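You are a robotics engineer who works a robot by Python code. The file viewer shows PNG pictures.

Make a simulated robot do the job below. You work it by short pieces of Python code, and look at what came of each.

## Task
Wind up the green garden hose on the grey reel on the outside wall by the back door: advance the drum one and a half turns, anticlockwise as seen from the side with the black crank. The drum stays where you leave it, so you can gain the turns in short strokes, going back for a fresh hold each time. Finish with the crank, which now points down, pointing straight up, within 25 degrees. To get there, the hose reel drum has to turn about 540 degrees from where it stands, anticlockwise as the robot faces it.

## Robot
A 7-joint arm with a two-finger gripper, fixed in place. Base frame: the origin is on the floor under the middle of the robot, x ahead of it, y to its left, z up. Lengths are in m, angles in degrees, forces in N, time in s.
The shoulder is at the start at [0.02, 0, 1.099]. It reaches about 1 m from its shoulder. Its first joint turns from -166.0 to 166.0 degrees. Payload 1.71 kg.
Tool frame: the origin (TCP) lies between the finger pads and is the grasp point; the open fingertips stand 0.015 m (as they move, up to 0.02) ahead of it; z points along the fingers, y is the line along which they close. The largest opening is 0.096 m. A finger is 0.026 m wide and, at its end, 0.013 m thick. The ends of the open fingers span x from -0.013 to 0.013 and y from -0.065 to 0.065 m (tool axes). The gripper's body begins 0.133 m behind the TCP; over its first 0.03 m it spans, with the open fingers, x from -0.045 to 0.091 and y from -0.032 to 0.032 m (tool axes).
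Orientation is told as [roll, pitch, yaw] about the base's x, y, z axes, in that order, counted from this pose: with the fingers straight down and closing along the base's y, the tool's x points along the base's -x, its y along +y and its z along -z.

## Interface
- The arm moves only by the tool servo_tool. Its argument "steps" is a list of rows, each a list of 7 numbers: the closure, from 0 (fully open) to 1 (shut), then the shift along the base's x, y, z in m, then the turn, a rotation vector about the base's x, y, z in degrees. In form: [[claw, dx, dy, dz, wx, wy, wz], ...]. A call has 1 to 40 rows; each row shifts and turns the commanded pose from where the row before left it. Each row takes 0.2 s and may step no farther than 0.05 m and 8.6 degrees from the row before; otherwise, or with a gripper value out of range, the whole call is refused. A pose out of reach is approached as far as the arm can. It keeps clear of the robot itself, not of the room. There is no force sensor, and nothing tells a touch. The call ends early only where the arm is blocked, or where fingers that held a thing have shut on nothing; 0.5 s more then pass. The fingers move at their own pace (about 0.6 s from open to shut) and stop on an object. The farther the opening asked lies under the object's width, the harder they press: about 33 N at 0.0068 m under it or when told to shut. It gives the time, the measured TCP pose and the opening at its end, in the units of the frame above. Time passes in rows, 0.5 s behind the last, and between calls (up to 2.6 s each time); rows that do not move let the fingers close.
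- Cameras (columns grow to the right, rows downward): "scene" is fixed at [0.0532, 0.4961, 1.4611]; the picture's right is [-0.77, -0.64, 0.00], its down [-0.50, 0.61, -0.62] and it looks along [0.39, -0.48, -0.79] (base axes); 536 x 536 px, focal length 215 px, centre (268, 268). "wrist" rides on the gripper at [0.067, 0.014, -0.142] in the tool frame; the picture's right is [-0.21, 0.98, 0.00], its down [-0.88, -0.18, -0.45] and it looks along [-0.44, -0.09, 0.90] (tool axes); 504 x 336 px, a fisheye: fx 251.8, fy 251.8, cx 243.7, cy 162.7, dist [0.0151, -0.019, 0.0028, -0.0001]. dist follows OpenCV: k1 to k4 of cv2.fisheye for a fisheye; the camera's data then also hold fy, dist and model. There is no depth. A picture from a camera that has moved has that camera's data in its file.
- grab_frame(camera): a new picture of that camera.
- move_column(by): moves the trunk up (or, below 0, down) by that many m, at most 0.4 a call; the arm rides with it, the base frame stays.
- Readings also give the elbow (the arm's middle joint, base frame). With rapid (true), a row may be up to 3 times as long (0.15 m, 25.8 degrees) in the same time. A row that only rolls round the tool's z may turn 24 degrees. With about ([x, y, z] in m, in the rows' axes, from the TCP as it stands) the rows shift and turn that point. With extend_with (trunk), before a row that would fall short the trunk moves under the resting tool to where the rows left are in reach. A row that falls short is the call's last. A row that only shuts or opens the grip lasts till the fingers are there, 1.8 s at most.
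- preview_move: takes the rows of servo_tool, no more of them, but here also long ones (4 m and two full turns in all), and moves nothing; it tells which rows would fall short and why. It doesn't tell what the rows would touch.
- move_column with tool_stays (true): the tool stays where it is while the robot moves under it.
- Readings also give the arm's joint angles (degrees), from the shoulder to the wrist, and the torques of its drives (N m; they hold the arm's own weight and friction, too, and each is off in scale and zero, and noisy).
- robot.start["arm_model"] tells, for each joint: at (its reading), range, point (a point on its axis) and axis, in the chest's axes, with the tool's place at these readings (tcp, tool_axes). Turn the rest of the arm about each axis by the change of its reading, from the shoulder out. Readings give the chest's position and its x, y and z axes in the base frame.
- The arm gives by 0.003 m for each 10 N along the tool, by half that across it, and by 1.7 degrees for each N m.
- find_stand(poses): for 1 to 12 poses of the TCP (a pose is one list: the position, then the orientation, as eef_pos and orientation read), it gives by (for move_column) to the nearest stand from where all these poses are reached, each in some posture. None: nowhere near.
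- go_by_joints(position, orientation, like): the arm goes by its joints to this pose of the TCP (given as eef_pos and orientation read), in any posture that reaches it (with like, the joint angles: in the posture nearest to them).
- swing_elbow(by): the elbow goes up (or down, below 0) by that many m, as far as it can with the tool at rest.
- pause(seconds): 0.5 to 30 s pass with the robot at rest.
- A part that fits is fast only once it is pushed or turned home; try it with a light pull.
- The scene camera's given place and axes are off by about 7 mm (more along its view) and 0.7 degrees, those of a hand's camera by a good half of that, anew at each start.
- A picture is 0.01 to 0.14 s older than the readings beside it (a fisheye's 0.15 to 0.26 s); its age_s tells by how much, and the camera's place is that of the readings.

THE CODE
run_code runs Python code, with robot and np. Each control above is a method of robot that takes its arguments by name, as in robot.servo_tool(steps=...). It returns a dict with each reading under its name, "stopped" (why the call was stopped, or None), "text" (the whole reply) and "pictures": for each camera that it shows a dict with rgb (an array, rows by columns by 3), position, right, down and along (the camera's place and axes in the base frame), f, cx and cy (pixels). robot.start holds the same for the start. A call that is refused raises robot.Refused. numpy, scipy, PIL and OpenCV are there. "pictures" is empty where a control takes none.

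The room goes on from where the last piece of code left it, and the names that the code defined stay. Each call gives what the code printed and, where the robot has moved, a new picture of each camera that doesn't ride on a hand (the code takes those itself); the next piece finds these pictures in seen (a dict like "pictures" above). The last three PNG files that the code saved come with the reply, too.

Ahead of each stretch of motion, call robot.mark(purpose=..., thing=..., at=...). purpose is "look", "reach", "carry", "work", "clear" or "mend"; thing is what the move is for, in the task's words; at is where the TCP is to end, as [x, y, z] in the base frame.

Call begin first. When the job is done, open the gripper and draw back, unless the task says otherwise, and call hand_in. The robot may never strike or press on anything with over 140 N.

Request:
begin()

```text
The code runs in /workdir/runs/start0.
time_s: 0.0
eef_pos: [0.2752, -0.3991, 1.0174]
orientation: [-0.2, 0.1, -0.1]
width: 0.096
joint angles: [53.3, 20.6, -7.7, 108.8, 4.4, 50.4, -63.3]
joint torques: [0.77, -17.27, -1.83, -7.42, 0.07, 0.16, 0.17]
elbow: [0.123, -0.1472, 1.4602]
trunk travel left (down, up): [-0.178, 0.208]
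chest position: [0.0184, -0.0002, 1.0979]
chest axes: [[0.9999, -0.0003, -0.0165], [0.0003, 1.0, 0.0], [0.0165, 0.0, 0.9999]]
at 0 s; pictures: scene
```

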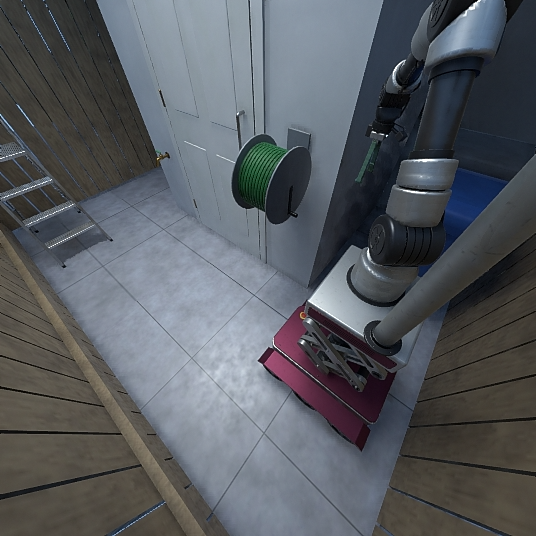

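```python
import numpy as np, cv2
from PIL import Image
s=robot.start
for k,v in s.items():
    if k!='pictures': print(k, v)
for k,v in s['pictures'].items():
    print(k,{a:b for a,b in v.items() if a!='rgb'})
sc=robot.grab_frame(camera='scene'); print(sc['text'])
p=sc['pictures']['scene']
im=Image.fromarray(p['rgb'])
im.crop((210,110,340,240)).resize((1040,1040),Image.BICUBIC).save('a.png')
w=robot.grab_frame(camera='wrist'); print(w['text'])
pw=w['pictures']['wrist']; print({a:b for a,b in pw.items() if a!='rgb'})
Image.fromarray(pw['rgb']).resize((1008,672),Image.BICUBIC).save('b.png')
im.resize((1072,1072),Image.BICUBIC).save('c.png')
```

```text
stopped None
text time_s: 0.0
eef_pos: [0.2752, -0.3991, 1.0174]
orientation: [-0.2, 0.1, -0.1]
width: 0.096
joint angles: [53.3, 20.6, -7.7, 108.8, 4.4, 50.4, -63.3]
joint torques: [0.77, -17.27, -1.83, -7.42, 0.07, 0.16, 0.17]
elbow: [0.123, -0.1472, 1.4602]
trunk travel left (down, up): [-0.178, 0.208]
chest position: [0.0184, -0.0002, 1.0979]
chest axes: [[0.9999, -0.0003, -0.0165], [0.0003, 1.0, 0.0], [0.0165, 0.0, 0.9999]]
time_s 0.0
eef_pos [0.2752, -0.3991, 1.0174]
orientation [-0.2, 0.1, -0.1]
width 0.096
joint angles [53.3, 20.6, -7.7, 108.8, 4.4, 50.4, -63.3]
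joint torques [0.77, -17.27, -1.83, -7.42, 0.07, 0.16, 0.17]
elbow [0.123, -0.1472, 1.4602]
trunk travel left (down, up) [-0.178, 0.208]
chest position [0.0184, -0.0002, 1.0979]
chest axes [[0.9999, -0.0003, -0.0165], [0.0003, 1.0, 0.0], [0.0165, 0.0, 0.9999]]
arm_model {'at': [53.3, 20.59, -7.67, 108.78, 4.42, 50.36, -63.27], 'range': [[-164.0, 164.0], [-84.0, 118.0], [-147.0, 147.0], [2.0, 147.0], [-164.0, 164.0], [-115.0, 115.0], [-172.0, 172.0]], 'point': [[0.0046, 0.0, -0.1689], [0.0018, 0.0, 0.0005], [0.0253, -0.034, 0.1139], [0.0976, -0.1452, 0.3655], [0.1499, -0.2402, 0.328], [0.234, -0.3983, 0.1845], [0.2362, -0.3984, 0.1146]], 'axis': [[0.0165, 0.0, -0.9999], [0.8017, 0.5976, 0.0133], [0.1947, -0.282, 0.9395], [0.87, 0.492, -0.0326], [0.3663, -0.689, -0.6254], [0.8928, 0.4496, 0.0276], [0.0318, -0.0019, -0.9995]], 'slides': [False, False, False, False, False, False, False], 'tcp': [0.2421, -0.3987, -0.0723], 'tool_axes': [[-0.9995, 0.0003, -0.0318], [0.0004, 1.0, -0.0019], [0.0318, -0.0019, -0.9995]]}
scene {'position': array([0.0532, 0.4961, 1.4611]), 'right': array([-0.7713, -0.6364,  0.    ]), 'down': array([-0.501 ,  0.6072, -0.6166]), 'along': array([ 0.3924, -0.4756, -0.7873]), 'f': 214.6, 'cx': 268.0, 'cy': 268.0, 'age_s': 0.107}
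wrist {'position': array([ 0.2077, -0.384 ,  1.1593]), 'right': array([ 0.2066,  0.9784, -0.0031]), 'down': array([ 0.8778, -0.184 ,  0.4422]), 'along': array([ 0.4322, -0.094 , -0.8969]), 'f': 251.8, 'cx': 243.7, 'cy': 162.7, 'fy': 251.8, 'dist': array([ 0.0151, -0.019 ,  0.0028, -0.0001]), 'model': 'fisheye', 'age_s': 0.232}
taken
taken
{'position': array([ 0.2077, -0.384 ,  1.1593]), 'right': array([ 0.2066,  0.9784, -0.0031]), 'down': array([ 0.8778, -0.184 ,  0.4422]), 'along': array([ 0.4322, -0.094 , -0.8969]), 'f': 251.8, 'cx': 243.7, 'cy': 162.7, 'fy': 251.8, 'dist': array([ 0.0151, -0.019 ,  0.0028, -0.0001]), 'model': 'fisheye', 'age_s': 0.232}
at 0 s; pictures: a.png, b.png, c.png
```

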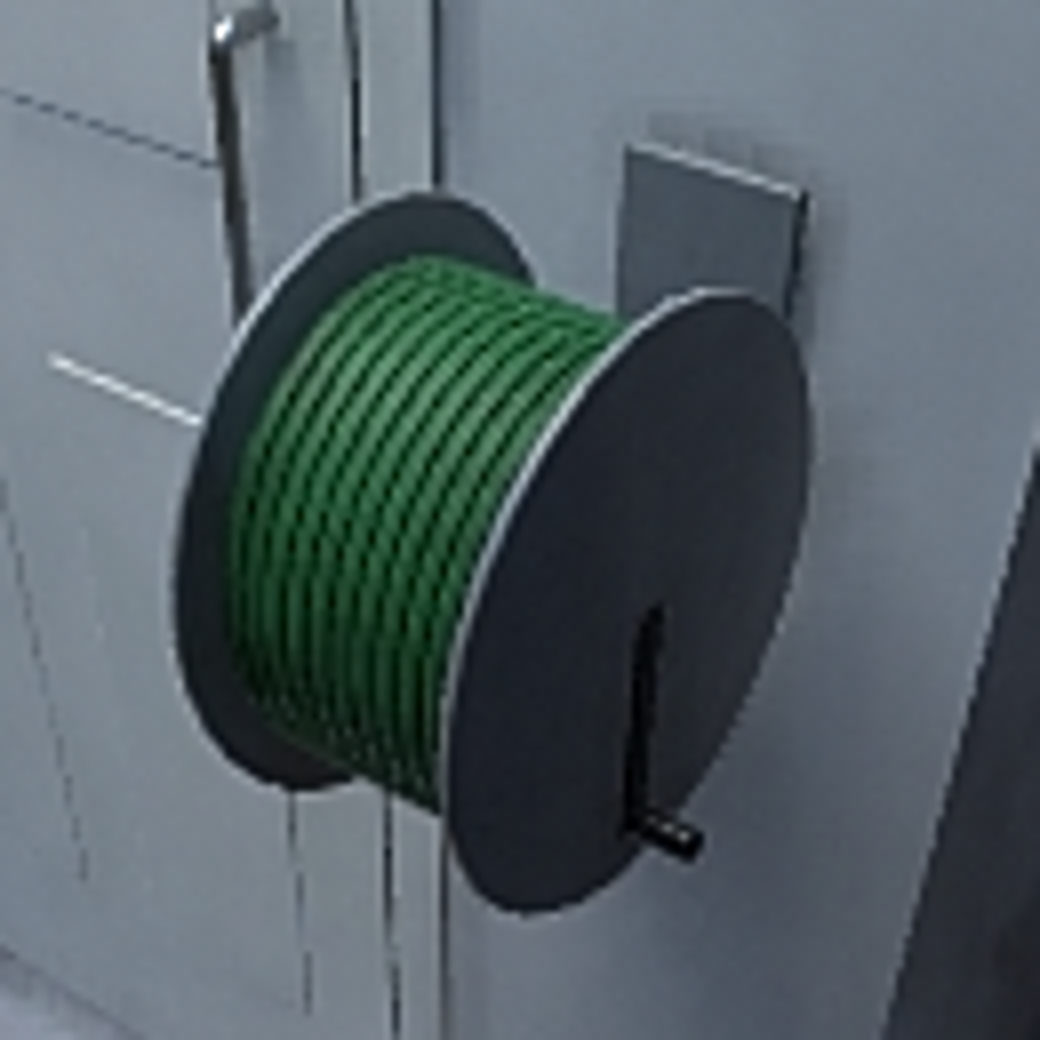

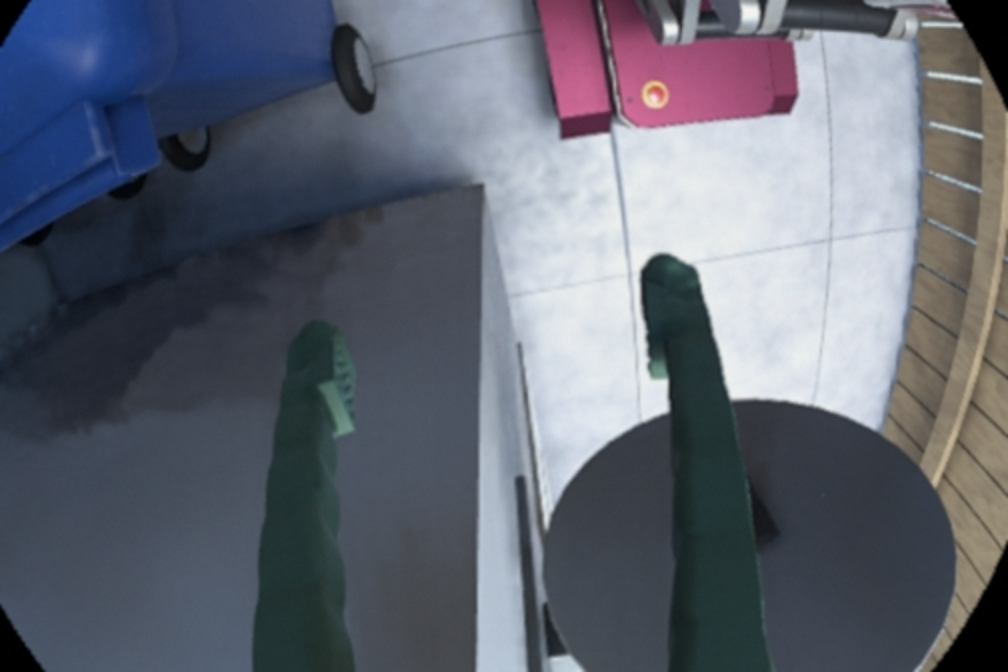

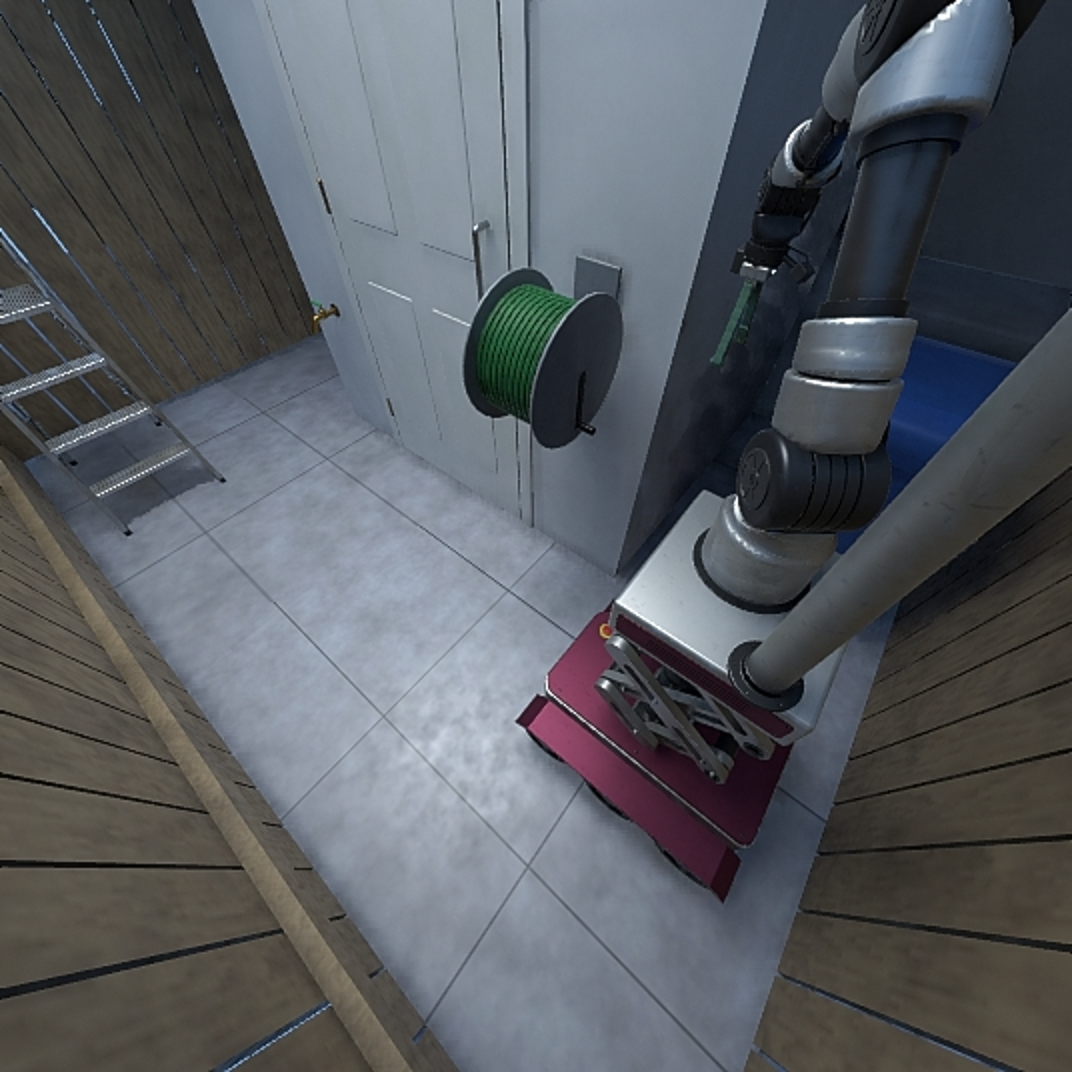

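```python
from scipy.optimize import least_squares
from scipy.spatial.transform import Rotation as Rot
def ray(p,u,v):
    if p.get('model')=='fisheye':
        K=np.array([[p['f'],0,p['cx']],[0,p['fy'],p['cy']],[0,0,1]])
        x=(u-p['cx'])/p['f'];y=(v-p['cy'])/p['fy'];td=np.hypot(x,y);t=td;k=p['dist']
        for _ in range(30): t=td/(1+k[0]*t**2+k[1]*t**4+k[2]*t**6+k[3]*t**8)
        c=np.array([x/td*np.sin(t),y/td*np.sin(t),np.cos(t)])
    else:
        c=np.array([(u-p['cx'])/p['f'],(v-p['cy'])/p['f'],1.])
    d=c[0]*np.array(p['right'])+c[1]*np.array(p['down'])+c[2]*np.array(p['along'])
    return d/np.linalg.norm(d)
def proj(p,X):
    X=np.atleast_2d(X)-p['position']
    c=np.stack([X@p['right'],X@p['down'],X@p['along']],1)
    if p.get('model')=='fisheye':
        r=np.hypot(c[:,0],c[:,1]);t=np.arctan2(r,c[:,2]);k=p['dist']
        td=t*(1+k[0]*t**2+k[1]*t**4+k[2]*t**6+k[3]*t**8)
        return np.stack([p['cx']+p['f']*td*c[:,0]/r,p['cy']+p['fy']*td*c[:,1]/r],1)
    return np.stack([p['cx']+p['f']*c[:,0]/c[:,2],p['cy']+p['f']*c[:,1]/c[:,2]],1)
def onz(p,u,v,z=0):
    d=ray(p,u,v);return p['position']+d*(z-p['position'][2])/d[2]
def tri(obs):
    A=np.zeros((3,3));b=np.zeros(3)
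    for p,u,v in obs:
        d=ray(p,u,v);M=np.eye(3)-np.outer(d,d);A+=M;b+=M@p['position']
    X=np.linalg.solve(A,b);return X,[np.round(proj(p,X)[0]-[u,v],1) for p,u,v in obs]
ps0=p;pw0=pw
print('corner',onz(ps0,309,287),onz(pw0,242,92.5))
for uv in [(533,527),(400,444),(358,414),(700,482)]:
    print(uv,onz(ps0,uv[0]/2,uv[1]/2))
print(onz(pw0,150,113),onz(pw0,50,145),onz(pw0,260,172))
print('tile',onz(ps0,385/2,718/2),onz(ps0,510/2,592/2),onz(ps0,527/2,865/2),onz(ps0,328/2,458/2))
g=ps0['rgb'].astype(float)
g=(np.clip(g/130,0,1)**0.6*255).astype(np.uint8)
Image.fromarray(g).crop((255,140,325,230)).resize((70*12,90*12),Image.BICUBIC).save('a.png')
g=pw0['rgb'].astype(float)
g=(np.clip(g/180,0,1)**0.6*255).astype(np.uint8)
Image.fromarray(g).crop((250,180,504,336)).resize((254*4,156*4),Image.BICUBIC).save('b.png')
```

```text
corner [ 4.01485940e-01 -4.47014882e-01  2.22044605e-16] [ 0.41136671 -0.4385631   0.        ]
(533, 527) [ 0.82358386 -0.41690405  0.        ]
(400, 444) [ 1.71292736 -0.40514019  0.        ]
(358, 414) [ 2.09358905 -0.42125495  0.        ]
(700, 482) [ 0.38406284 -1.14090581  0.        ]
[ 0.40331618 -0.90225913  0.        ] [ 0.40041616 -1.65528414  0.        ] [ 0.83698162 -0.43317624  0.        ]
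tile [0.68194796 0.50414762 0.        ] [ 0.68252129 -0.10639556  0.        ] [0.08165296 0.49979856 0.        ] [ 1.9081025  -0.10443337  0.        ]
at 0 s; pictures: a.png, b.png
```

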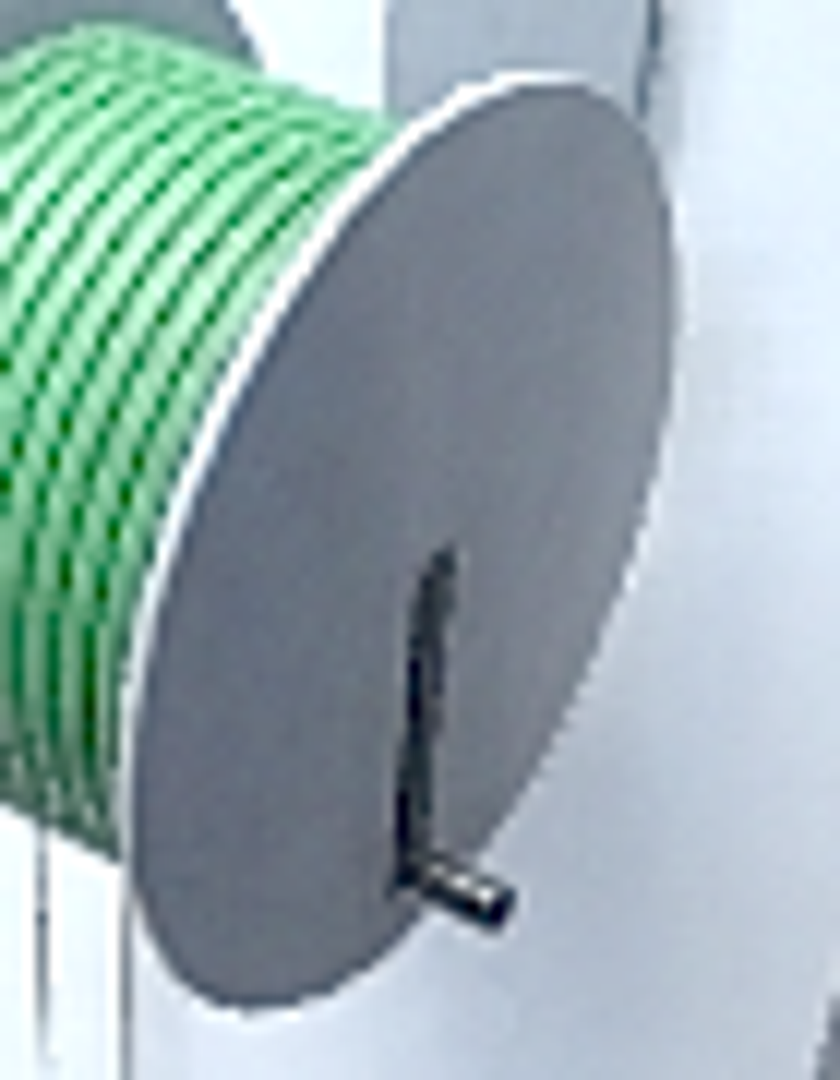

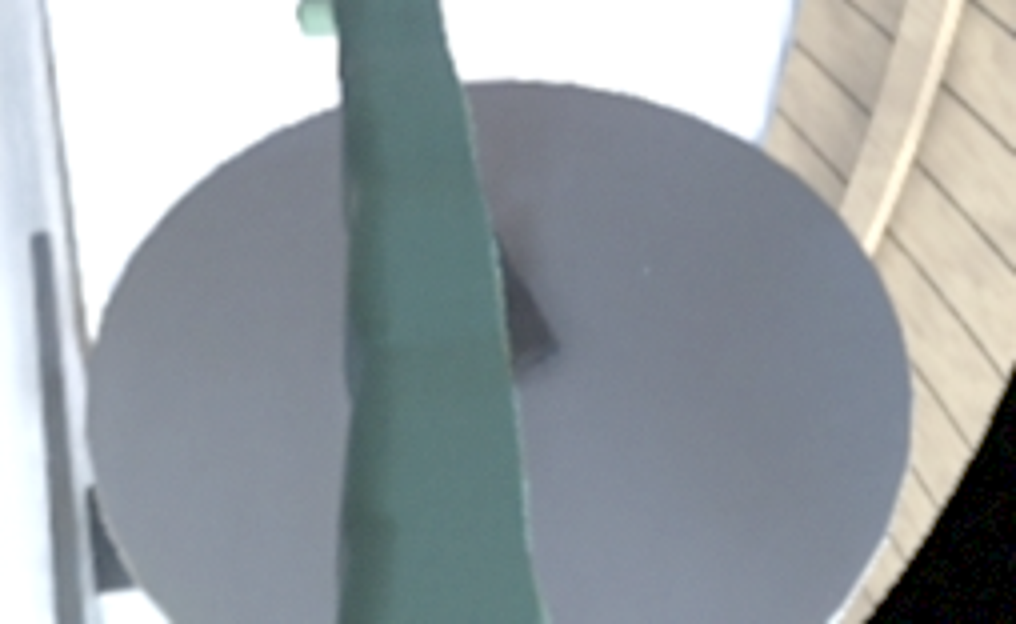

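```python
S=np.array([(560,86),(620,105),(660,180),(678,310),(665,450),(630,590),(570,720),(500,830),(380,958),(320,995),(250,1010),(180,985),(140,910),(130,800),(140,680),(170,540),(230,400),(300,280),(380,185),(470,112)])/12+[255,140]
W=np.array([(165,620),(110,520),(87,410),(110,300),(170,207),(250,147),(335,106),(470,82),(540,81),(640,96),(750,140),(840,215),(890,300),(912,400),(895,510),(835,618)])/4+[250,180]
def circ_res(q,obs,fixn=False):
    C=q[:3];R=q[3];n=np.array([1,q[4],q[5]]) if not fixn else np.array([1.,0,0]);n=n/np.linalg.norm(n);out=[]
    for p,P in obs:
        for u,v in P:
            d=ray(p,u,v);t=(C-p['position'])@n/(d@n);X=p['position']+t*d
            e=X-C;Xc=C+e/np.linalg.norm(e)*R
            tg=np.cross(n,e);tg/=np.linalg.norm(tg)
            a,b=proj(p,[Xc,Xc+tg*1e-3]);tt=(b-a)/np.linalg.norm(b-a)
            out.append(tt[0]*(v-a[1])-tt[1]*(u-a[0]))
    return np.array(out)
for fx in (True,False):
    r=least_squares(circ_res,[0.55,-0.2,0.9,0.2,0,0],args=([(ps0,S),(pw0,W)],fx));print(r.x.round(4),r.fun.round(1))
def onx(p,u,v,x):
    d=ray(p,u,v);return p['position']+d*(x-p['position'][0])/d[0]
def ony(p,u,v,y):
    d=ray(p,u,v);return p['position']+d*(y-p['position'][1])/d[1]
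r=least_squares(circ_res,[0.55,-0.2,0.9,0.2,0,0],args=([(ps0,S),(pw0,W)],True));C0=r.x[:3]
for nm,uv in dict(top=(440,552),low=(412,868),tip=(500,911)).items():
    u,v=np.array(uv)/12+[255,140];print(nm,ony(ps0,u,v,C0[1]))
print(onx(pw0,250+558/4,180+348/4,C0[0]-0.01))
```

```text
[ 0.5297 -0.2381  0.9334  0.1708  0.      0.    ] [ 3.4  2.3  1.5  0.5 -0.3 -0.9 -0.9 -0.8 -0.9 -1.1 -1.3 -1.5 -0.8  0.
  0.3  0.3  0.9  1.4  2.2  2.9 -2.  -0.4 -0.3  0.3  0.2  1.   0.6  1.3
  1.1  0.6  0.1 -0.   0.1 -0.5 -1.  -1.7]
[ 0.5304 -0.2379  0.9309  0.1722  0.0043  0.0268] [ 2.8  2.4  1.7  0.5 -0.5 -1.4 -1.5 -1.4 -1.3 -1.2 -0.9 -0.8 -0.2  0.3
  0.2 -0.2  0.2  0.5  1.1  1.8 -2.1  0.   0.4  0.8  0.1  0.4 -0.1  0.5
  0.4  0.2  0.2  0.6  1.   0.2 -0.9 -2.2]
top [ 0.52399407 -0.23806605  0.94035547]
low [ 0.52307286 -0.23806605  0.79969456]
tip [ 0.4793618  -0.23806605  0.79986254]
[ 0.51967093 -0.23109508  0.95094669]
at 0 s; pictures: none, as the robot has not moved
```

```python
am=robot.start['arm_model']
q_at=np.array(am['at']);PT=np.array(am['point']);AX=np.array(am['axis']);AX/=np.linalg.norm(AX,axis=1)[:,None];RNG=np.array(am['range'])
chp=np.array(s['chest position']);chR=np.array(s['chest axes']).T
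TA=np.array(am['tool_axes']).T
def fk(q,dz=0):
    R=np.eye(3);t=np.zeros(3);pts=[]
    for i in range(7):
        pts.append(R@PT[i]+t)
        Ri=Rot.from_rotvec(AX[i]*np.radians(q[i]-q_at[i])).as_matrix()
        t=t+R@(PT[i]-Ri@PT[i]);R=R@Ri
    o=chp+[0,0,dz]
    return chR@(R@np.array(am['tcp'])+t)+o, chR@R@TA, np.array(pts)@chR.T+o
R0=np.diag([-1.,1,-1])
def ori2R(o): return Rot.from_euler('xyz',o,degrees=True).as_matrix()@R0
def R2ori(R): return Rot.from_matrix(R@R0.T).as_euler('xyz',degrees=True)
P,R,pts=fk(q_at);print(P,R2ori(R),pts.round(3))
print('fence behind',onz(ps0,390,480),onz(ps0,440,335),'fence left',onz(ps0,200,500),onz(ps0,60,300))
# tool along +x, camera side (tool x) at angle phi: phi=0 down, 90 right(-y), 180 up
Rh=np.array([[0,0,-1.],[0,1,0],[1,0,0]]).T
print(np.linalg.det(Rh),R2ori(Rh))
def Rt(phi): return Rot.from_rotvec([-np.radians(phi),0,0]).as_matrix()@Rh
C=np.array([0.495,-0.238,0.935]);rc=0.135
def H(th,C_=None,r=None):
    C_=C if C_ is None else C_; r=rc if r is None else r
    return C_+r*np.array([0,-np.sin(np.radians(th)),-np.cos(np.radians(th))])
def ik(P,R,q0,dz=0,w=0.0005,qref=None):
    qref=q0 if qref is None else qref
    def f(q):
        p,r,_=fk(q,dz)
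        mid=RNG.mean(1);hw=(RNG[:,1]-RNG[:,0])/2
        return np.r_[(p-P)*10,Rot.from_matrix(r@R.T).as_rotvec()*3,(q-qref)*w,0.02*((q-mid)/hw)[:6]**6]
    lo=RNG[:,0].copy();hi=RNG[:,1].copy();lo[6]=-720;hi[6]=720
    r=least_squares(f,np.clip(q0,lo+.01,hi-.01),bounds=(lo,hi))
    return r.x,np.linalg.norm(r.fun[:3])/10,np.degrees(np.linalg.norm(r.fun[3:6])/3)
np.set_printoptions(suppress=True,linewidth=150)
for dz in (-0.17,0,0.2):
    print('dz',dz);q=q_at.copy()
    for th in range(0,361,45):
        q,e,a=ik(H(th),Rt(0),q,dz);print(th,q.round(0),round(e,4),round(a,1),fk(q,dz)[2][3].round(2))
import warnings;warnings.filterwarnings('ignore')
print(robot.find_stand(poses=[list(H(t))+list(R2ori(Rt(t))) for t in range(0,360,30)])['text'])
```

```text
[ 0.25916323 -0.39897263  1.02161258] [-0.10905986 -0.87693195 -0.03550399] [[ 0.02  -0.     0.929]
 [ 0.02  -0.     1.098]
 [ 0.046 -0.034  1.211]
 [ 0.122 -0.145  1.462]
 [ 0.174 -0.24   1.423]
 [ 0.255 -0.399  1.279]
 [ 0.256 -0.399  1.209]]
fence behind [-0.51286884  0.24754909  0.        ] [-0.51675071 -0.69104654  0.        ] fence left [0.14885083 0.88048319 0.        ] [1.82343584 0.88124804 0.        ]
solution.py:74: UserWarning: Gimbal lock detected. Setting third angle to zero since it is not possible to uniquely determine all angles.
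1.0 [  0. -90.   0.]
dz -0.17
0 [  47.   53.   -1.  137.  132.   98. -187.] 0.0001 0.0 [ 0.26 -0.25  1.14]
45 [  53.   48.   -4.  126.  124.   89. -173.] 0.0 0.0 [ 0.21 -0.26  1.17]
90 [  55.   36.   -6.  122.  119.   82. -159.] 0.0 0.0 [ 0.17 -0.22  1.23]
135 [  53.   21.   -5.  126.  119.   74. -150.] 0.0 0.0 [ 0.13 -0.15  1.29]
180 [  47.    8.   -1.  136.  127.   67. -152.] 0.0 0.0 [ 0.08 -0.07  1.32]
225 [  38.    7.    4.  147.  143.   68. -165.] 0.0086 0.9 [ 0.09 -0.05  1.32]
270 [  31.   27.    2.  147.  148.   84. -178.] 0.0419 3.7 [ 0.21 -0.11  1.27]
315 [  37.   48.    3.  147.  143.  101. -191.] 0.0123 1.3 [ 0.28 -0.2   1.17]
360 [  47.   53.   -0.  137.  132.   97. -188.] 0.0 0.0 [ 0.25 -0.25  1.14]
dz 0
0 [ 90.  96.  39. 120. -68. -57. -43.] 0.0 0.0 [ 0.04 -0.4   1.03]
45 [ 93.  87.  41. 113. -75. -52. -24.] 0.0 0.0 [ 0.02 -0.4   1.09]
90 [ 97.  75.  46. 116. -74. -48. -14.] 0.0 0.0 [ 0.   -0.4   1.18]
135 [ 98.  62.  53. 127. -62. -48. -16.] 0.0 0.0 [-0.   -0.37  1.27]
180 [ 93.  53.  55. 141. -45. -58. -27.] 0.0 0.0 [ 0.03 -0.34  1.32]
225 [ 79.  62.  51. 147. -37. -72. -42.] 0.0171 1.8 [ 0.12 -0.35  1.27]
270 [ 70.  80.  42. 147. -42. -85. -57.] 0.0001 0.0 [ 0.18 -0.37  1.14]
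315 [ 72.  89.  32. 134. -54. -82. -50.] 0.0 0.0 [ 0.17 -0.38  1.08]
360 [ 76.  87.  26. 120. -64. -75. -34.] 0.0 0.0 [ 0.13 -0.39  1.09]
dz 0.2
0 [ 70. 112.  19.  87. -71. -78. -23.] 0.0001 0.0 [ 0.16 -0.33  1.12]
45 [ 72. 104.  16.  83. -73. -77. -11.] 0.0 0.0 [ 0.15 -0.36  1.17]
90 [ 74.  90.  17.  94. -73. -75.  -9.] 0.0 0.0 [ 0.14 -0.38  1.26]
135 [ 75.  77.  20. 112. -67. -75. -15.] 0.0 0.0 [ 0.14 -0.38  1.35]
180 [ 72.  75.  24. 129. -58. -80. -30.] 0.0 0.0 [ 0.16 -0.37  1.37]
225 [ 66.  87.  26. 132. -54. -88. -46.] 0.0 0.0 [ 0.2  -0.36  1.29]
270 [ 61. 101.  24. 121. -57. -91. -48.] 0.0 0.0 [ 0.22 -0.33  1.19]
315 [ 60. 109.  18. 102. -61. -89. -36.] 0.0 0.0 [ 0.22 -0.31  1.13]
360 [ 62. 110.  13.  86. -64. -86. -20.] 0.0 0.0 [ 0.2  -0.32  1.13]
by: 0.1
at 0 s; pictures: scene
```

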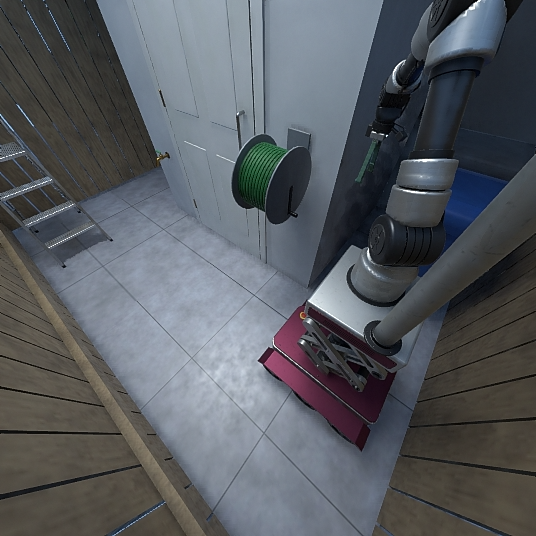

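```python
for z in (0.84,0.86,0.9):
    print(z,[onz(ps0,u/2,v/2,z).round(3) for u,v in [(612,605),(705,491),(810,738),(755,570)]])
print(proj(ps0,[[0.2752,-0.399+.055,1.002],[0.2752,-0.399-.055,1.002],[0.259,-0.399+.055,1.006],[0.259,-0.399-.055,1.006]])*2)
print(proj(pw0,[[0.2752,-0.399+.055,1.002],[0.2752,-0.399-.055,1.002]])*2)
for dz in (0.1,0.13,0.16,0.19):
    print('dz',dz);q=np.array([70,100,19,87,-71,-78,-23.])
    for th in range(0,361,30):
        q,e,a=ik(H(th),Rt(0),q,dz,w=0.0001);print(th,q.round(0),round(e,4),round(a,1),fk(q,dz)[2][3].round(2))
def rows_from(poses,P0,Rs,claw):
    rows=[];Pp=np.array(P0,float);Rp=Rs
    for i,(P,R) in enumerate(poses):
        c=claw[i] if hasattr(claw,'__len__') else claw
        rows.append([float(c),*map(float,P-Pp),*map(float,Rot.from_matrix(R@Rp.T).as_rotvec(degrees=True))]);Pp=P;Rp=R
    return rows
Ps=np.array(s['eef_pos']);Rs=ori2R(s['orientation'])
Ppre=np.array([0.43,-0.238,0.80])
def appr(t):
    Rp=Rot.from_rotvec([0,-np.pi/2*t,0]).as_matrix()@R0@Rot.from_rotvec([0,0,np.pi*t]).as_matrix()
    return Ps+(Ppre-Ps)*t,Rp
print(np.abs(appr(1)[1]-Rt(-180)).max())
poses=[appr(t) for t in np.linspace(0,1,13)[1:]]+[(H(t),Rt(t-180)) for t in range(0,271,15)]
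print(robot.preview_move(steps=rows_from(poses,Ps,Rs,0)))
```

```text
0.84 [array([0.176, 0.152, 0.84 ]), array([ 0.175, -0.183,  0.84 ]), array([-0.14 ,  0.152,  0.84 ]), array([ 0.023, -0.063,  0.84 ])]
0.86 [array([0.172, 0.163, 0.86 ]), array([ 0.171, -0.161,  0.86 ]), array([-0.134,  0.164,  0.86 ]), array([ 0.024, -0.045,  0.86 ])]
0.9 [array([0.164, 0.186, 0.9  ]), array([ 0.163, -0.117,  0.9  ]), array([-0.122,  0.186,  0.9  ]), array([ 0.026, -0.009,  0.9  ])]
[[719.90930581 364.82396704]
 [742.59215992 342.9323312 ]
 [728.38899929 365.77516399]
 [750.81594077 343.59409096]]
[[643.8445482  273.80616233]
 [337.83565079 332.52044777]]
dz 0.1
0 [ 69.  97.  18. 105. -65. -82. -28.] 0.0 0.0 [ 0.17 -0.36  1.11]
30 [ 72.  93.  17. 101. -69. -78. -19.] 0.0 0.0 [ 0.16 -0.38  1.14]
60 [ 75.  86.  19. 101. -71. -74. -12.] 0.0 0.0 [ 0.13 -0.39  1.19]
90 [ 79.  77.  22. 107. -71. -70. -10.] 0.0 0.0 [ 0.11 -0.39  1.25]
120 [ 81.  69.  26. 116. -68. -68. -11.] 0.0 0.0 [ 0.1  -0.38  1.31]
150 [ 82.  63.  31. 127. -61. -68. -18.] 0.0 0.0 [ 0.09 -0.37  1.35]
180 [ 80.  62.  36. 137. -53. -71. -29.] 0.0 0.0 [ 0.11 -0.36  1.36]
210 [ 77.  71.  40. 143. -46. -76. -44.] 0.0 0.0 [ 0.13 -0.38  1.3 ]
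240 [ 74.  85.  40. 142. -47. -80. -57.] 0.0 0.0 [ 0.15 -0.38  1.2 ]
270 [ 70.  94.  34. 135. -53. -84. -57.] 0.0 0.0 [ 0.18 -0.37  1.14]
300 [ 67.  98.  27. 125. -58. -86. -50.] 0.0 0.0 [ 0.19 -0.35  1.11]
330 [ 66.  99.  21. 114. -62. -85. -39.] 0.0 0.0 [ 0.19 -0.35  1.1 ]
360 [ 68.  97.  18. 105. -65. -82. -28.] 0.0 0.0 [ 0.18 -0.36  1.11]
dz 0.13
0 [ 66. 101.  16. 100. -65. -84. -26.] 0.0 0.0 [ 0.19 -0.35  1.12]
30 [ 69.  97.  15.  96. -68. -81. -17.] 0.0 0.0 [ 0.17 -0.37  1.15]
60 [ 73.  90.  16.  97. -71. -77. -11.] 0.0 0.0 [ 0.15 -0.38  1.19]
90 [ 77.  81.  20. 103. -71. -73. -10.] 0.0 0.0 [ 0.12 -0.39  1.26]
120 [ 79.  73.  24. 113. -69. -70. -12.] 0.0 0.0 [ 0.11 -0.39  1.31]
150 [ 81.  67.  29. 125. -63. -69. -19.] 0.0 0.0 [ 0.1  -0.38  1.36]
180 [ 80.  67.  34. 135. -55. -72. -31.] 0.0 0.0 [ 0.11 -0.37  1.35]
210 [ 77.  76.  38. 141. -49. -76. -46.] 0.0 0.0 [ 0.13 -0.38  1.29]
240 [ 73.  88.  37. 139. -50. -81. -56.] 0.0 0.0 [ 0.16 -0.38  1.21]
270 [ 68.  96.  31. 131. -55. -85. -55.] 0.0 0.0 [ 0.19 -0.36  1.15]
300 [ 64. 100.  24. 120. -59. -88. -47.] 0.0 0.0 [ 0.2  -0.34  1.12]
330 [ 63. 102.  19. 109. -61. -87. -36.] 0.0 0.0 [ 0.2  -0.34  1.11]
360 [ 65. 101.  15. 100. -64. -85. -25.] 0.0 0.0 [ 0.19 -0.35  1.12]
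dz 0.16
0 [ 64. 104.  14.  95. -64. -86. -23.] 0.0 0.0 [ 0.2  -0.34  1.12]
30 [ 67. 100.  12.  90. -67. -83. -14.] 0.0 0.0 [ 0.18 -0.35  1.15]
60 [ 71.  93.  14.  92. -70. -79. -10.] 0.0 0.0 [ 0.16 -0.37  1.2 ]
90 [ 75.  85.  17.  99. -71. -75.  -9.] 0.0 0.0 [ 0.14 -0.39  1.26]
120 [ 78.  76.  22. 110. -69. -71. -12.] 0.0 0.0 [ 0.12 -0.39  1.32]
150 [ 79.  71.  27. 122. -64. -70. -20.] 0.0 0.0 [ 0.11 -0.38  1.36]
180 [ 79.  72.  32. 132. -57. -72. -33.] 0.0 0.0 [ 0.12 -0.38  1.35]
210 [ 77.  81.  36. 138. -52. -76. -47.] 0.0 0.0 [ 0.14 -0.39  1.29]
240 [ 72.  91.  34. 135. -53. -82. -55.] 0.0 0.0 [ 0.17 -0.37  1.22]
270 [ 65.  99.  28. 127. -56. -87. -53.] 0.0 0.0 [ 0.2  -0.35  1.17]
300 [ 61. 103.  22. 115. -59. -90. -44.] 0.0 0.0 [ 0.22 -0.33  1.13]
330 [ 61. 105.  16. 104. -61. -90. -33.] 0.0 0.0 [ 0.22 -0.33  1.12]
360 [ 63. 104.  13.  95. -63. -87. -22.] 0.0 0.0 [ 0.2  -0.33  1.12]
dz 0.19
0 [ 61. 108.  11.  89. -62. -88. -20.] 0.0 0.0 [ 0.21 -0.32  1.13]
30 [ 64. 104.  10.  84. -65. -85. -12.] 0.0 0.0 [ 0.19 -0.34  1.15]
60 [ 69.  97.  11.  87. -69. -81.  -8.] 0.0 0.0 [ 0.17 -0.36  1.2 ]
90 [ 73.  88.  15.  95. -71. -77.  -8.] 0.0 0.0 [ 0.15 -0.38  1.26]
120 [ 76.  80.  20. 107. -70. -73. -12.] 0.0 0.0 [ 0.13 -0.39  1.32]
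150 [ 78.  75.  26. 119. -65. -72. -21.] 0.0 0.0 [ 0.12 -0.39  1.36]
180 [ 78.  76.  31. 130. -59. -73. -34.] 0.0 0.0 [ 0.12 -0.39  1.35]
210 [ 76.  84.  33. 134. -55. -77. -47.] 0.0 0.0 [ 0.14 -0.39  1.3 ]
240 [ 70.  94.  31. 131. -55. -83. -53.] 0.0 0.0 [ 0.18 -0.37  1.23]
270 [ 63. 101.  25. 122. -57. -89. -50.] 0.0 0.0 [ 0.21 -0.34  1.18]
300 [ 59. 106.  19. 110. -58. -92. -41.] 0.0 0.0 [ 0.23 -0.32  1.15]
330 [ 57. 108.  14.  98. -59. -92. -29.] 0.0 0.0 [ 0.23 -0.31  1.13]
360 [ 60. 108.  10.  89. -61. -89. -19.] 0.0 0.0 [ 0.21 -0.32  1.13]
2.220446049250313e-16
{'stopped': None, 'text': 'would fall short: row 27, 28, 29, 30, 31 (row 27: joint 4, 6, 7 at its end (1 is at the shoulder); short by 0.022 m and 9.0 degrees; the last pose is in reach with the trunk moved by 0.05 m; with extend_with the robot looks for a place from which the rows are in reach)', 'would fall short': 'row 27, 28, 29, 30, 31 (row 27: joint 4, 6, 7 at its end (1 is at the shoulder); short by 0.022 m and 9.0 degrees; the last pose is in reach with the trunk moved by 0.05 m; with extend_with the robot looks for a place from which the rows are in reach)', 'pictures': {}}
at 0 s; pictures: scene
```

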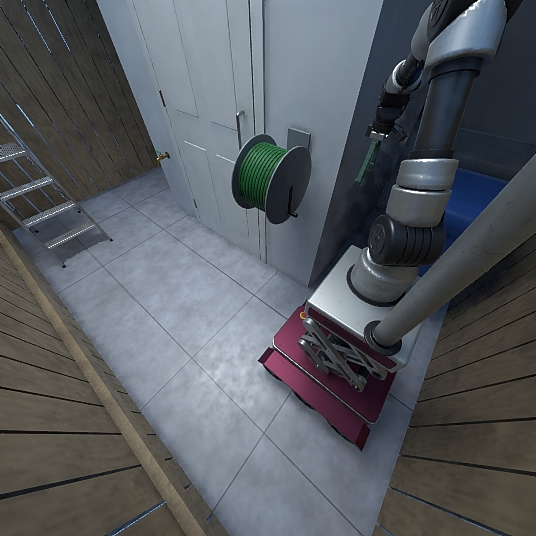

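```python
dz=0.14
for Ppre in (np.array([0.42,-0.238,0.80]),np.array([0.40,-0.26,0.81])):
  qg,e,a=ik(Ppre,Rt(-180),np.array([70,100,17,98,-66,-82,155.]),dz);print('goal',qg.round(0),e)
  q1,e,a=ik(fk(q_at)[0],fk(q_at)[1],q_at,dz)
  for nm,q0 in (('ride',q_at),('stay',q1)):
    print(nm,q0.round(0))
    for t in np.linspace(0,1,11):
        P,R,pts=fk(q0+(qg-q0)*t,dz)
        print(round(t,1),P.round(3),'tips',(P+R@[0,.065,.015]).round(3),(P+R@[0,-.065,.015]).round(3),'wrist',pts[5].round(2))
for d in (0.42,0.5):
    print(robot.find_stand(poses=[[d,-0.238,0.8]+list(R2ori(Rt(-180)))])['text'])
```

```text
goal [ 74. 103.  11. 104. -73. -87. 151.] 8.535983566958716e-06
ride [ 53.  21.  -8. 109.   4.  50. -63.]
0.0 [ 0.259 -0.399  1.162] tips [ 0.259 -0.334  1.146] [ 0.259 -0.464  1.147] wrist [ 0.26 -0.4   1.42]
0.1 [ 0.26  -0.455  1.098] tips [ 0.277 -0.395  1.074] [ 0.242 -0.519  1.092] wrist [ 0.26 -0.42  1.35]
0.2 [ 0.269 -0.497  1.034] tips [ 0.301 -0.447  1.006] [ 0.236 -0.555  1.033] wrist [ 0.27 -0.43  1.28]
0.3 [ 0.286 -0.521  0.97 ] tips [ 0.333 -0.481  0.945] [ 0.242 -0.571  0.967] wrist [ 0.26 -0.44  1.21]
0.4 [ 0.311 -0.524  0.907] tips [ 0.369 -0.494  0.893] [ 0.26  -0.564  0.893] wrist [ 0.26 -0.44  1.14]
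0.5 [ 0.341 -0.505  0.849] tips [ 0.405 -0.486  0.854] [ 0.289 -0.533  0.819] wrist [ 0.24 -0.43  1.07]
0.6 [ 0.371 -0.465  0.803] tips [ 0.433 -0.462  0.827] [ 0.326 -0.476  0.755] wrist [ 0.23 -0.4   1.01]
0.7 [ 0.398 -0.411  0.773] tips [ 0.45  -0.427  0.811] [ 0.367 -0.399  0.715] wrist [ 0.21 -0.37  0.95]
0.8 [ 0.417 -0.35   0.764] tips [ 0.455 -0.388  0.803] [ 0.406 -0.313  0.709] wrist [ 0.19 -0.34  0.89]
0.9 [ 0.426 -0.289  0.774] tips [ 0.449 -0.346  0.8  ] [ 0.432 -0.232  0.74 ] wrist [ 0.18 -0.29  0.84]
1.0 [ 0.42  -0.238  0.8  ] tips [ 0.435 -0.303  0.8  ] [ 0.435 -0.173  0.8  ] wrist [ 0.16 -0.24  0.8 ]
stay [ 56.  34.  -5. 115.   7.  30. -66.]
0.0 [ 0.259 -0.399  1.022] tips [ 0.259 -0.334  1.007] [ 0.259 -0.464  1.007] wrist [ 0.26 -0.4   1.28]
0.1 [ 0.259 -0.437  0.971] tips [ 0.276 -0.376  0.949] [ 0.243 -0.501  0.963] wrist [ 0.25 -0.41  1.23]
0.2 [ 0.269 -0.463  0.922] tips [ 0.302 -0.411  0.898] [ 0.238 -0.522  0.917] wrist [ 0.25 -0.41  1.17]
0.3 [ 0.288 -0.475  0.875] tips [ 0.335 -0.433  0.856] [ 0.245 -0.526  0.865] wrist [ 0.24 -0.41  1.12]
0.4 [ 0.313 -0.471  0.831] tips [ 0.372 -0.44   0.825] [ 0.264 -0.511  0.81 ] wrist [ 0.24 -0.4   1.07]
0.5 [ 0.342 -0.452  0.795] tips [ 0.405 -0.434  0.806] [ 0.293 -0.477  0.758] wrist [ 0.22 -0.39  1.01]
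0.6 [ 0.371 -0.418  0.769] tips [ 0.431 -0.418  0.798] [ 0.33  -0.424  0.717] wrist [ 0.21 -0.37  0.96]
0.7 [ 0.397 -0.375  0.756] tips [ 0.446 -0.395  0.796] [ 0.37  -0.358  0.697] wrist [ 0.2  -0.34  0.92]
0.8 [ 0.415 -0.327  0.758] tips [ 0.449 -0.368  0.797] [ 0.407 -0.287  0.705] wrist [ 0.19 -0.31  0.87]
0.9 [ 0.424 -0.28   0.774] tips [ 0.445 -0.338  0.798] [ 0.432 -0.222  0.742] wrist [ 0.17 -0.28  0.83]
1.0 [ 0.42  -0.238  0.8  ] tips [ 0.435 -0.303  0.8  ] [ 0.435 -0.173  0.8  ] wrist [ 0.16 -0.24  0.8 ]
goal [ 77. 100.   9. 105. -76. -87. 153.] 8.311604927359681e-06
ride [ 53.  21.  -8. 109.   4.  50. -63.]
0.0 [ 0.259 -0.399  1.162] tips [ 0.259 -0.334  1.146] [ 0.259 -0.464  1.147] wrist [ 0.26 -0.4   1.42]
0.1 [ 0.256 -0.458  1.1  ] tips [ 0.274 -0.398  1.076] [ 0.237 -0.521  1.094] wrist [ 0.26 -0.42  1.35]
0.2 [ 0.26  -0.502  1.038] tips [ 0.294 -0.452  1.01 ] [ 0.227 -0.56   1.038] wrist [ 0.26 -0.44  1.29]
0.3 [ 0.274 -0.529  0.977] tips [ 0.322 -0.49   0.951] [ 0.229 -0.578  0.974] wrist [ 0.25 -0.44  1.22]
0.4 [ 0.296 -0.536  0.915] tips [ 0.355 -0.507  0.901] [ 0.244 -0.575  0.902] wrist [ 0.24 -0.44  1.15]
0.5 [ 0.323 -0.52   0.859] tips [ 0.388 -0.503  0.863] [ 0.27  -0.547  0.829] wrist [ 0.23 -0.43  1.08]
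0.6 [ 0.352 -0.483  0.813] tips [ 0.414 -0.481  0.837] [ 0.306 -0.493  0.766] wrist [ 0.21 -0.42  1.02]
0.7 [ 0.378 -0.431  0.784] tips [ 0.43  -0.449  0.821] [ 0.347 -0.419  0.726] wrist [ 0.19 -0.39  0.96]
0.8 [ 0.397 -0.371  0.774] tips [ 0.434 -0.41   0.813] [ 0.386 -0.335  0.719] wrist [ 0.17 -0.35  0.9 ]
0.9 [ 0.405 -0.312  0.784] tips [ 0.428 -0.369  0.81 ] [ 0.412 -0.254  0.75 ] wrist [ 0.16 -0.31  0.85]
1.0 [ 0.4  -0.26  0.81] tips [ 0.415 -0.325  0.81 ] [ 0.415 -0.195  0.81 ] wrist [ 0.14 -0.26  0.81]
stay [ 56.  34.  -5. 115.   7.  30. -66.]
0.0 [ 0.259 -0.399  1.022] tips [ 0.259 -0.334  1.007] [ 0.259 -0.464  1.007] wrist [ 0.26 -0.4   1.28]
0.1 [ 0.256 -0.44   0.973] tips [ 0.273 -0.379  0.951] [ 0.239 -0.504  0.965] wrist [ 0.25 -0.41  1.23]
0.2 [ 0.262 -0.469  0.926] tips [ 0.296 -0.417  0.901] [ 0.23  -0.527  0.921] wrist [ 0.25 -0.41  1.18]
0.3 [ 0.277 -0.484  0.881] tips [ 0.326 -0.442  0.861] [ 0.234 -0.534  0.872] wrist [ 0.24 -0.41  1.12]
0.4 [ 0.3   -0.483  0.839] tips [ 0.359 -0.453  0.832] [ 0.25  -0.522  0.819] wrist [ 0.22 -0.41  1.07]
0.5 [ 0.327 -0.467  0.804] tips [ 0.39  -0.45   0.815] [ 0.276 -0.491  0.767] wrist [ 0.21 -0.4   1.02]
0.6 [ 0.354 -0.436  0.778] tips [ 0.414 -0.436  0.807] [ 0.312 -0.442  0.727] wrist [ 0.2  -0.38  0.97]
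0.7 [ 0.378 -0.395  0.766] tips [ 0.427 -0.416  0.806] [ 0.352 -0.378  0.707] wrist [ 0.18 -0.36  0.93]
0.8 [ 0.396 -0.348  0.768] tips [ 0.43  -0.39   0.807] [ 0.389 -0.309  0.715] wrist [ 0.17 -0.33  0.88]
0.9 [ 0.404 -0.302  0.783] tips [ 0.425 -0.36   0.808] [ 0.412 -0.244  0.751] wrist [ 0.15 -0.3   0.85]
1.0 [ 0.4  -0.26  0.81] tips [ 0.415 -0.325  0.81 ] [ 0.415 -0.195  0.81 ] wrist [ 0.14 -0.26  0.81]
by: 0.0
by: 0.0
at 0 s; pictures: scene
```

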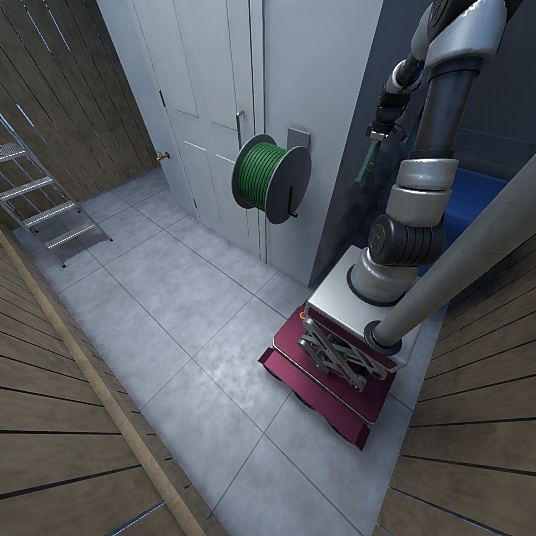

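```python
def Rpr(pitch,roll,yaw=0): return Rot.from_rotvec([0,0,np.radians(yaw)]).as_matrix()@Rot.from_rotvec([0,-np.radians(pitch),0]).as_matrix()@R0@Rot.from_rotvec([0,0,np.radians(roll)]).as_matrix()
HP=np.array([[0,.065,.015],[0,-.065,.015],[.1,.04,-.133],[.1,-.04,-.133],[-.045,.032,-.133],[-.045,-.032,-.133],[.12,0,-.17]])
def wallclear(P,R):
    X=P+HP@R.T
    return np.hypot(np.maximum(0.40-X[:,0],0),np.maximum(X[:,1]+0.42,0)).min()
for (P_,pi,ro) in [((0.36,-0.26,0.84),50,150),((0.38,-0.24,0.83),50,180),((0.36,-0.24,0.84),40,150),((0.34,-0.28,0.86),35,130),((0.38,-0.24,0.82),60,170),((0.33,-0.27,0.85),25,120),((0.35,-0.24,0.83),30,150)]:
    qg,e,a=ik(np.array(P_),Rpr(pi,ro),np.array([70,70,17,125,-60,-50,100.]),dz)
    print(P_,pi,ro,'goal',qg.round(0),round(e,4),'wrist',fk(qg,dz)[2][5].round(2))
    for nm,q0 in (('ride',q_at),('stay',q1)):
        F=[fk(q0+(qg-q0)*t,dz) for t in np.linspace(0,1,21)]
        PP=np.array([f[0] for f in F]);L=np.linalg.norm(np.diff(PP,axis=0),axis=1).sum()
        print('   ',nm,'clear',round(min(wallclear(f[0]+[.016,0,0],f[1]) for f in F),3),'len',L.round(3),np.linalg.norm(PP[-1]-PP[0]).round(3),'miny',PP[:,1].min().round(3),'minz',PP[:,2].min().round(3))
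```

```text
(0.36, -0.26, 0.84) 50 150 goal [ 78.  74.  16. 132. -45. -50. 112.] 0.0 wrist [ 0.16 -0.26  1.01]
    ride clear 0.048 len 0.49 0.365 miny -0.445 minz 0.829
    stay clear 0.07 len 0.347 0.25 miny -0.413 minz 0.822
(0.38, -0.24, 0.83) 50 180 goal [ 82.  79.  24. 132. -36. -46. 129.] 0.0 wrist [ 0.18 -0.24  1.  ]
    ride clear 0.054 len 0.504 0.387 miny -0.428 minz 0.814
    stay clear 0.08 len 0.368 0.277 miny -0.402 minz 0.807
(0.36, -0.24, 0.84) 40 150 goal [ 69.  68.  14. 135. -32. -46. 112.] 0.0 wrist [ 0.19 -0.24  1.04]
    ride clear 0.053 len 0.456 0.373 miny -0.425 minz 0.838
    stay clear 0.081 len 0.321 0.262 miny -0.402 minz 0.834
(0.34, -0.28, 0.86) 35 130 goal [ 66.  60.   8. 133. -41. -38. 105.] 0.0 wrist [ 0.19 -0.28  1.07]
    ride clear 0.045 len 0.415 0.334 miny -0.437 minz 0.86
    stay clear 0.066 len 0.275 0.216 miny -0.41 minz 0.859
(0.38, -0.24, 0.82) 60 170 goal [ 85.  86.  21. 128. -51. -53. 124.] 0.0 wrist [ 0.16 -0.24  0.95]
    ride clear 0.053 len 0.562 0.396 miny -0.448 minz 0.791
    stay clear 0.078 len 0.415 0.284 miny -0.413 minz 0.784
(0.33, -0.27, 0.85) 25 120 goal [ 55.  58.   2. 133. -38. -31. 102.] 0.0 wrist [ 0.22 -0.27  1.08]
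    ride clear 0.055 len 0.402 0.345 miny -0.426 minz 0.85
    stay clear 0.079 len 0.264 0.226 miny -0.403 minz 0.85
(0.35, -0.24, 0.83) 30 150 goal [ 61.  64.  11. 134. -25. -37. 115.] 0.0 wrist [ 0.22 -0.24  1.05]
    ride clear 0.055 len 0.433 0.379 miny -0.415 minz 0.83
    stay clear 0.079 len 0.3 0.265 miny -0.399 minz 0.83
at 0 s; pictures: none, as the robot has not moved
```

```python
robot.mark(purpose='reach',thing='black crank of the hose reel',at=[0.495,-0.238,0.80])
r=robot.move_column(by=0.14,tool_stays=True);print(r['text'])
def getdz(r): return r['chest position'][2]-chp[2]
dz=getdz(r);q0=np.array(r['joint angles']);print(dz,fk(q0,dz)[0],R2ori(fk(q0,dz)[1]))
P_=np.array([0.38,-0.25,0.835]);R_=Rpr(45,160)
qg,e,a=ik(P_,R_,np.array([70,70,17,125,-60,-50,100.]),dz);print(qg.round(0),e,fk(qg,dz)[2].round(2))
F=[fk(q0+(qg-q0)*t,dz) for t in np.linspace(0,1,21)]
print(min(wallclear(f[0]+[.016,0,0],f[1]) for f in F))
```

```text
time_s: 2.7
eef_pos: [0.2762, -0.3985, 1.0166]
orientation: [-0.3, 0.2, -0.1]
width: 0.096
joint angles: [55.5, 34.0, -5.0, 115.4, 6.7, 30.4, -65.3]
joint torques: [0.53, -20.62, -2.19, -5.2, 0.08, 0.2, 0.19]
elbow: [0.1606, -0.2127, 1.5478]
trunk travel left (down, up): [-0.318, 0.068]
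chest position: [0.021, -0.0001, 1.2357]
chest axes: [[0.9999, -0.0003, -0.0165], [0.0003, 1.0, 0.0], [0.0165, 0.0, 0.9999]]
0.13779999999999992 [ 0.25859459 -0.39830163  1.02129393] [-0.11217884 -0.7491807  -0.13304162]
[ 74.  72.  19. 132. -35. -45. 119.] 1.0860694713850121e-05 [[ 0.02 -0.    1.07]
 [ 0.02 -0.    1.24]
 [ 0.05 -0.11  1.27]
 [ 0.14 -0.38  1.33]
 [ 0.17 -0.36  1.22]
 [ 0.2  -0.25  1.02]
 [ 0.25 -0.25  0.97]]
0.07063642117104355
at 3 s; pictures: scene
```

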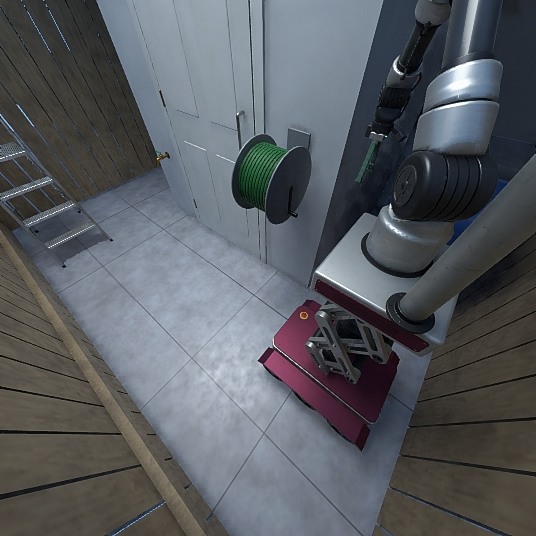

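```python
r=robot.go_by_joints(position=list(map(float,P_)),orientation=list(map(float,R2ori(R_))),like=list(map(float,qg)));print(r['text'])
def state(r):
    return np.array(r['eef_pos']),ori2R(r['orientation'])
def wpic(name='b.png',gam=0.7):
    p=robot.grab_frame(camera='wrist')['pictures']['wrist']
    g=((p['rgb']/255.)**gam*255).astype(np.uint8)
    Image.fromarray(g).resize((1512,1008),Image.BICUBIC).save(name);return p
q0=np.array(r['joint angles']);print(fk(q0,getdz(r))[0],R2ori(fk(q0,getdz(r))[1]))
pw1=wpic();r1=r
```

```text
time_s: 7.8
eef_pos: [0.381, -0.25, 0.8362]
orientation: [18.9, 41.6, -152.7]
width: 0.096
joint angles: [77.8, 72.4, 19.9, 133.2, -36.3, -45.1, 116.4]
joint torques: [1.67, -19.7, 1.82, 1.7, -0.44, -0.51, 0.11]
elbow: [0.1153, -0.3815, 1.3269]
trunk travel left (down, up): [-0.318, 0.068]
chest position: [0.0203, -0.0006, 1.2379]
chest axes: [[0.9999, 0.0001, -0.0165], [-0.0001, 1.0, 0.0], [0.0165, 0.0, 0.9999]]
[ 0.36712835 -0.24990027  0.84129715] [  19.56487095   42.41918711 -152.12071366]
at 8 s; pictures: scene, b.png
```

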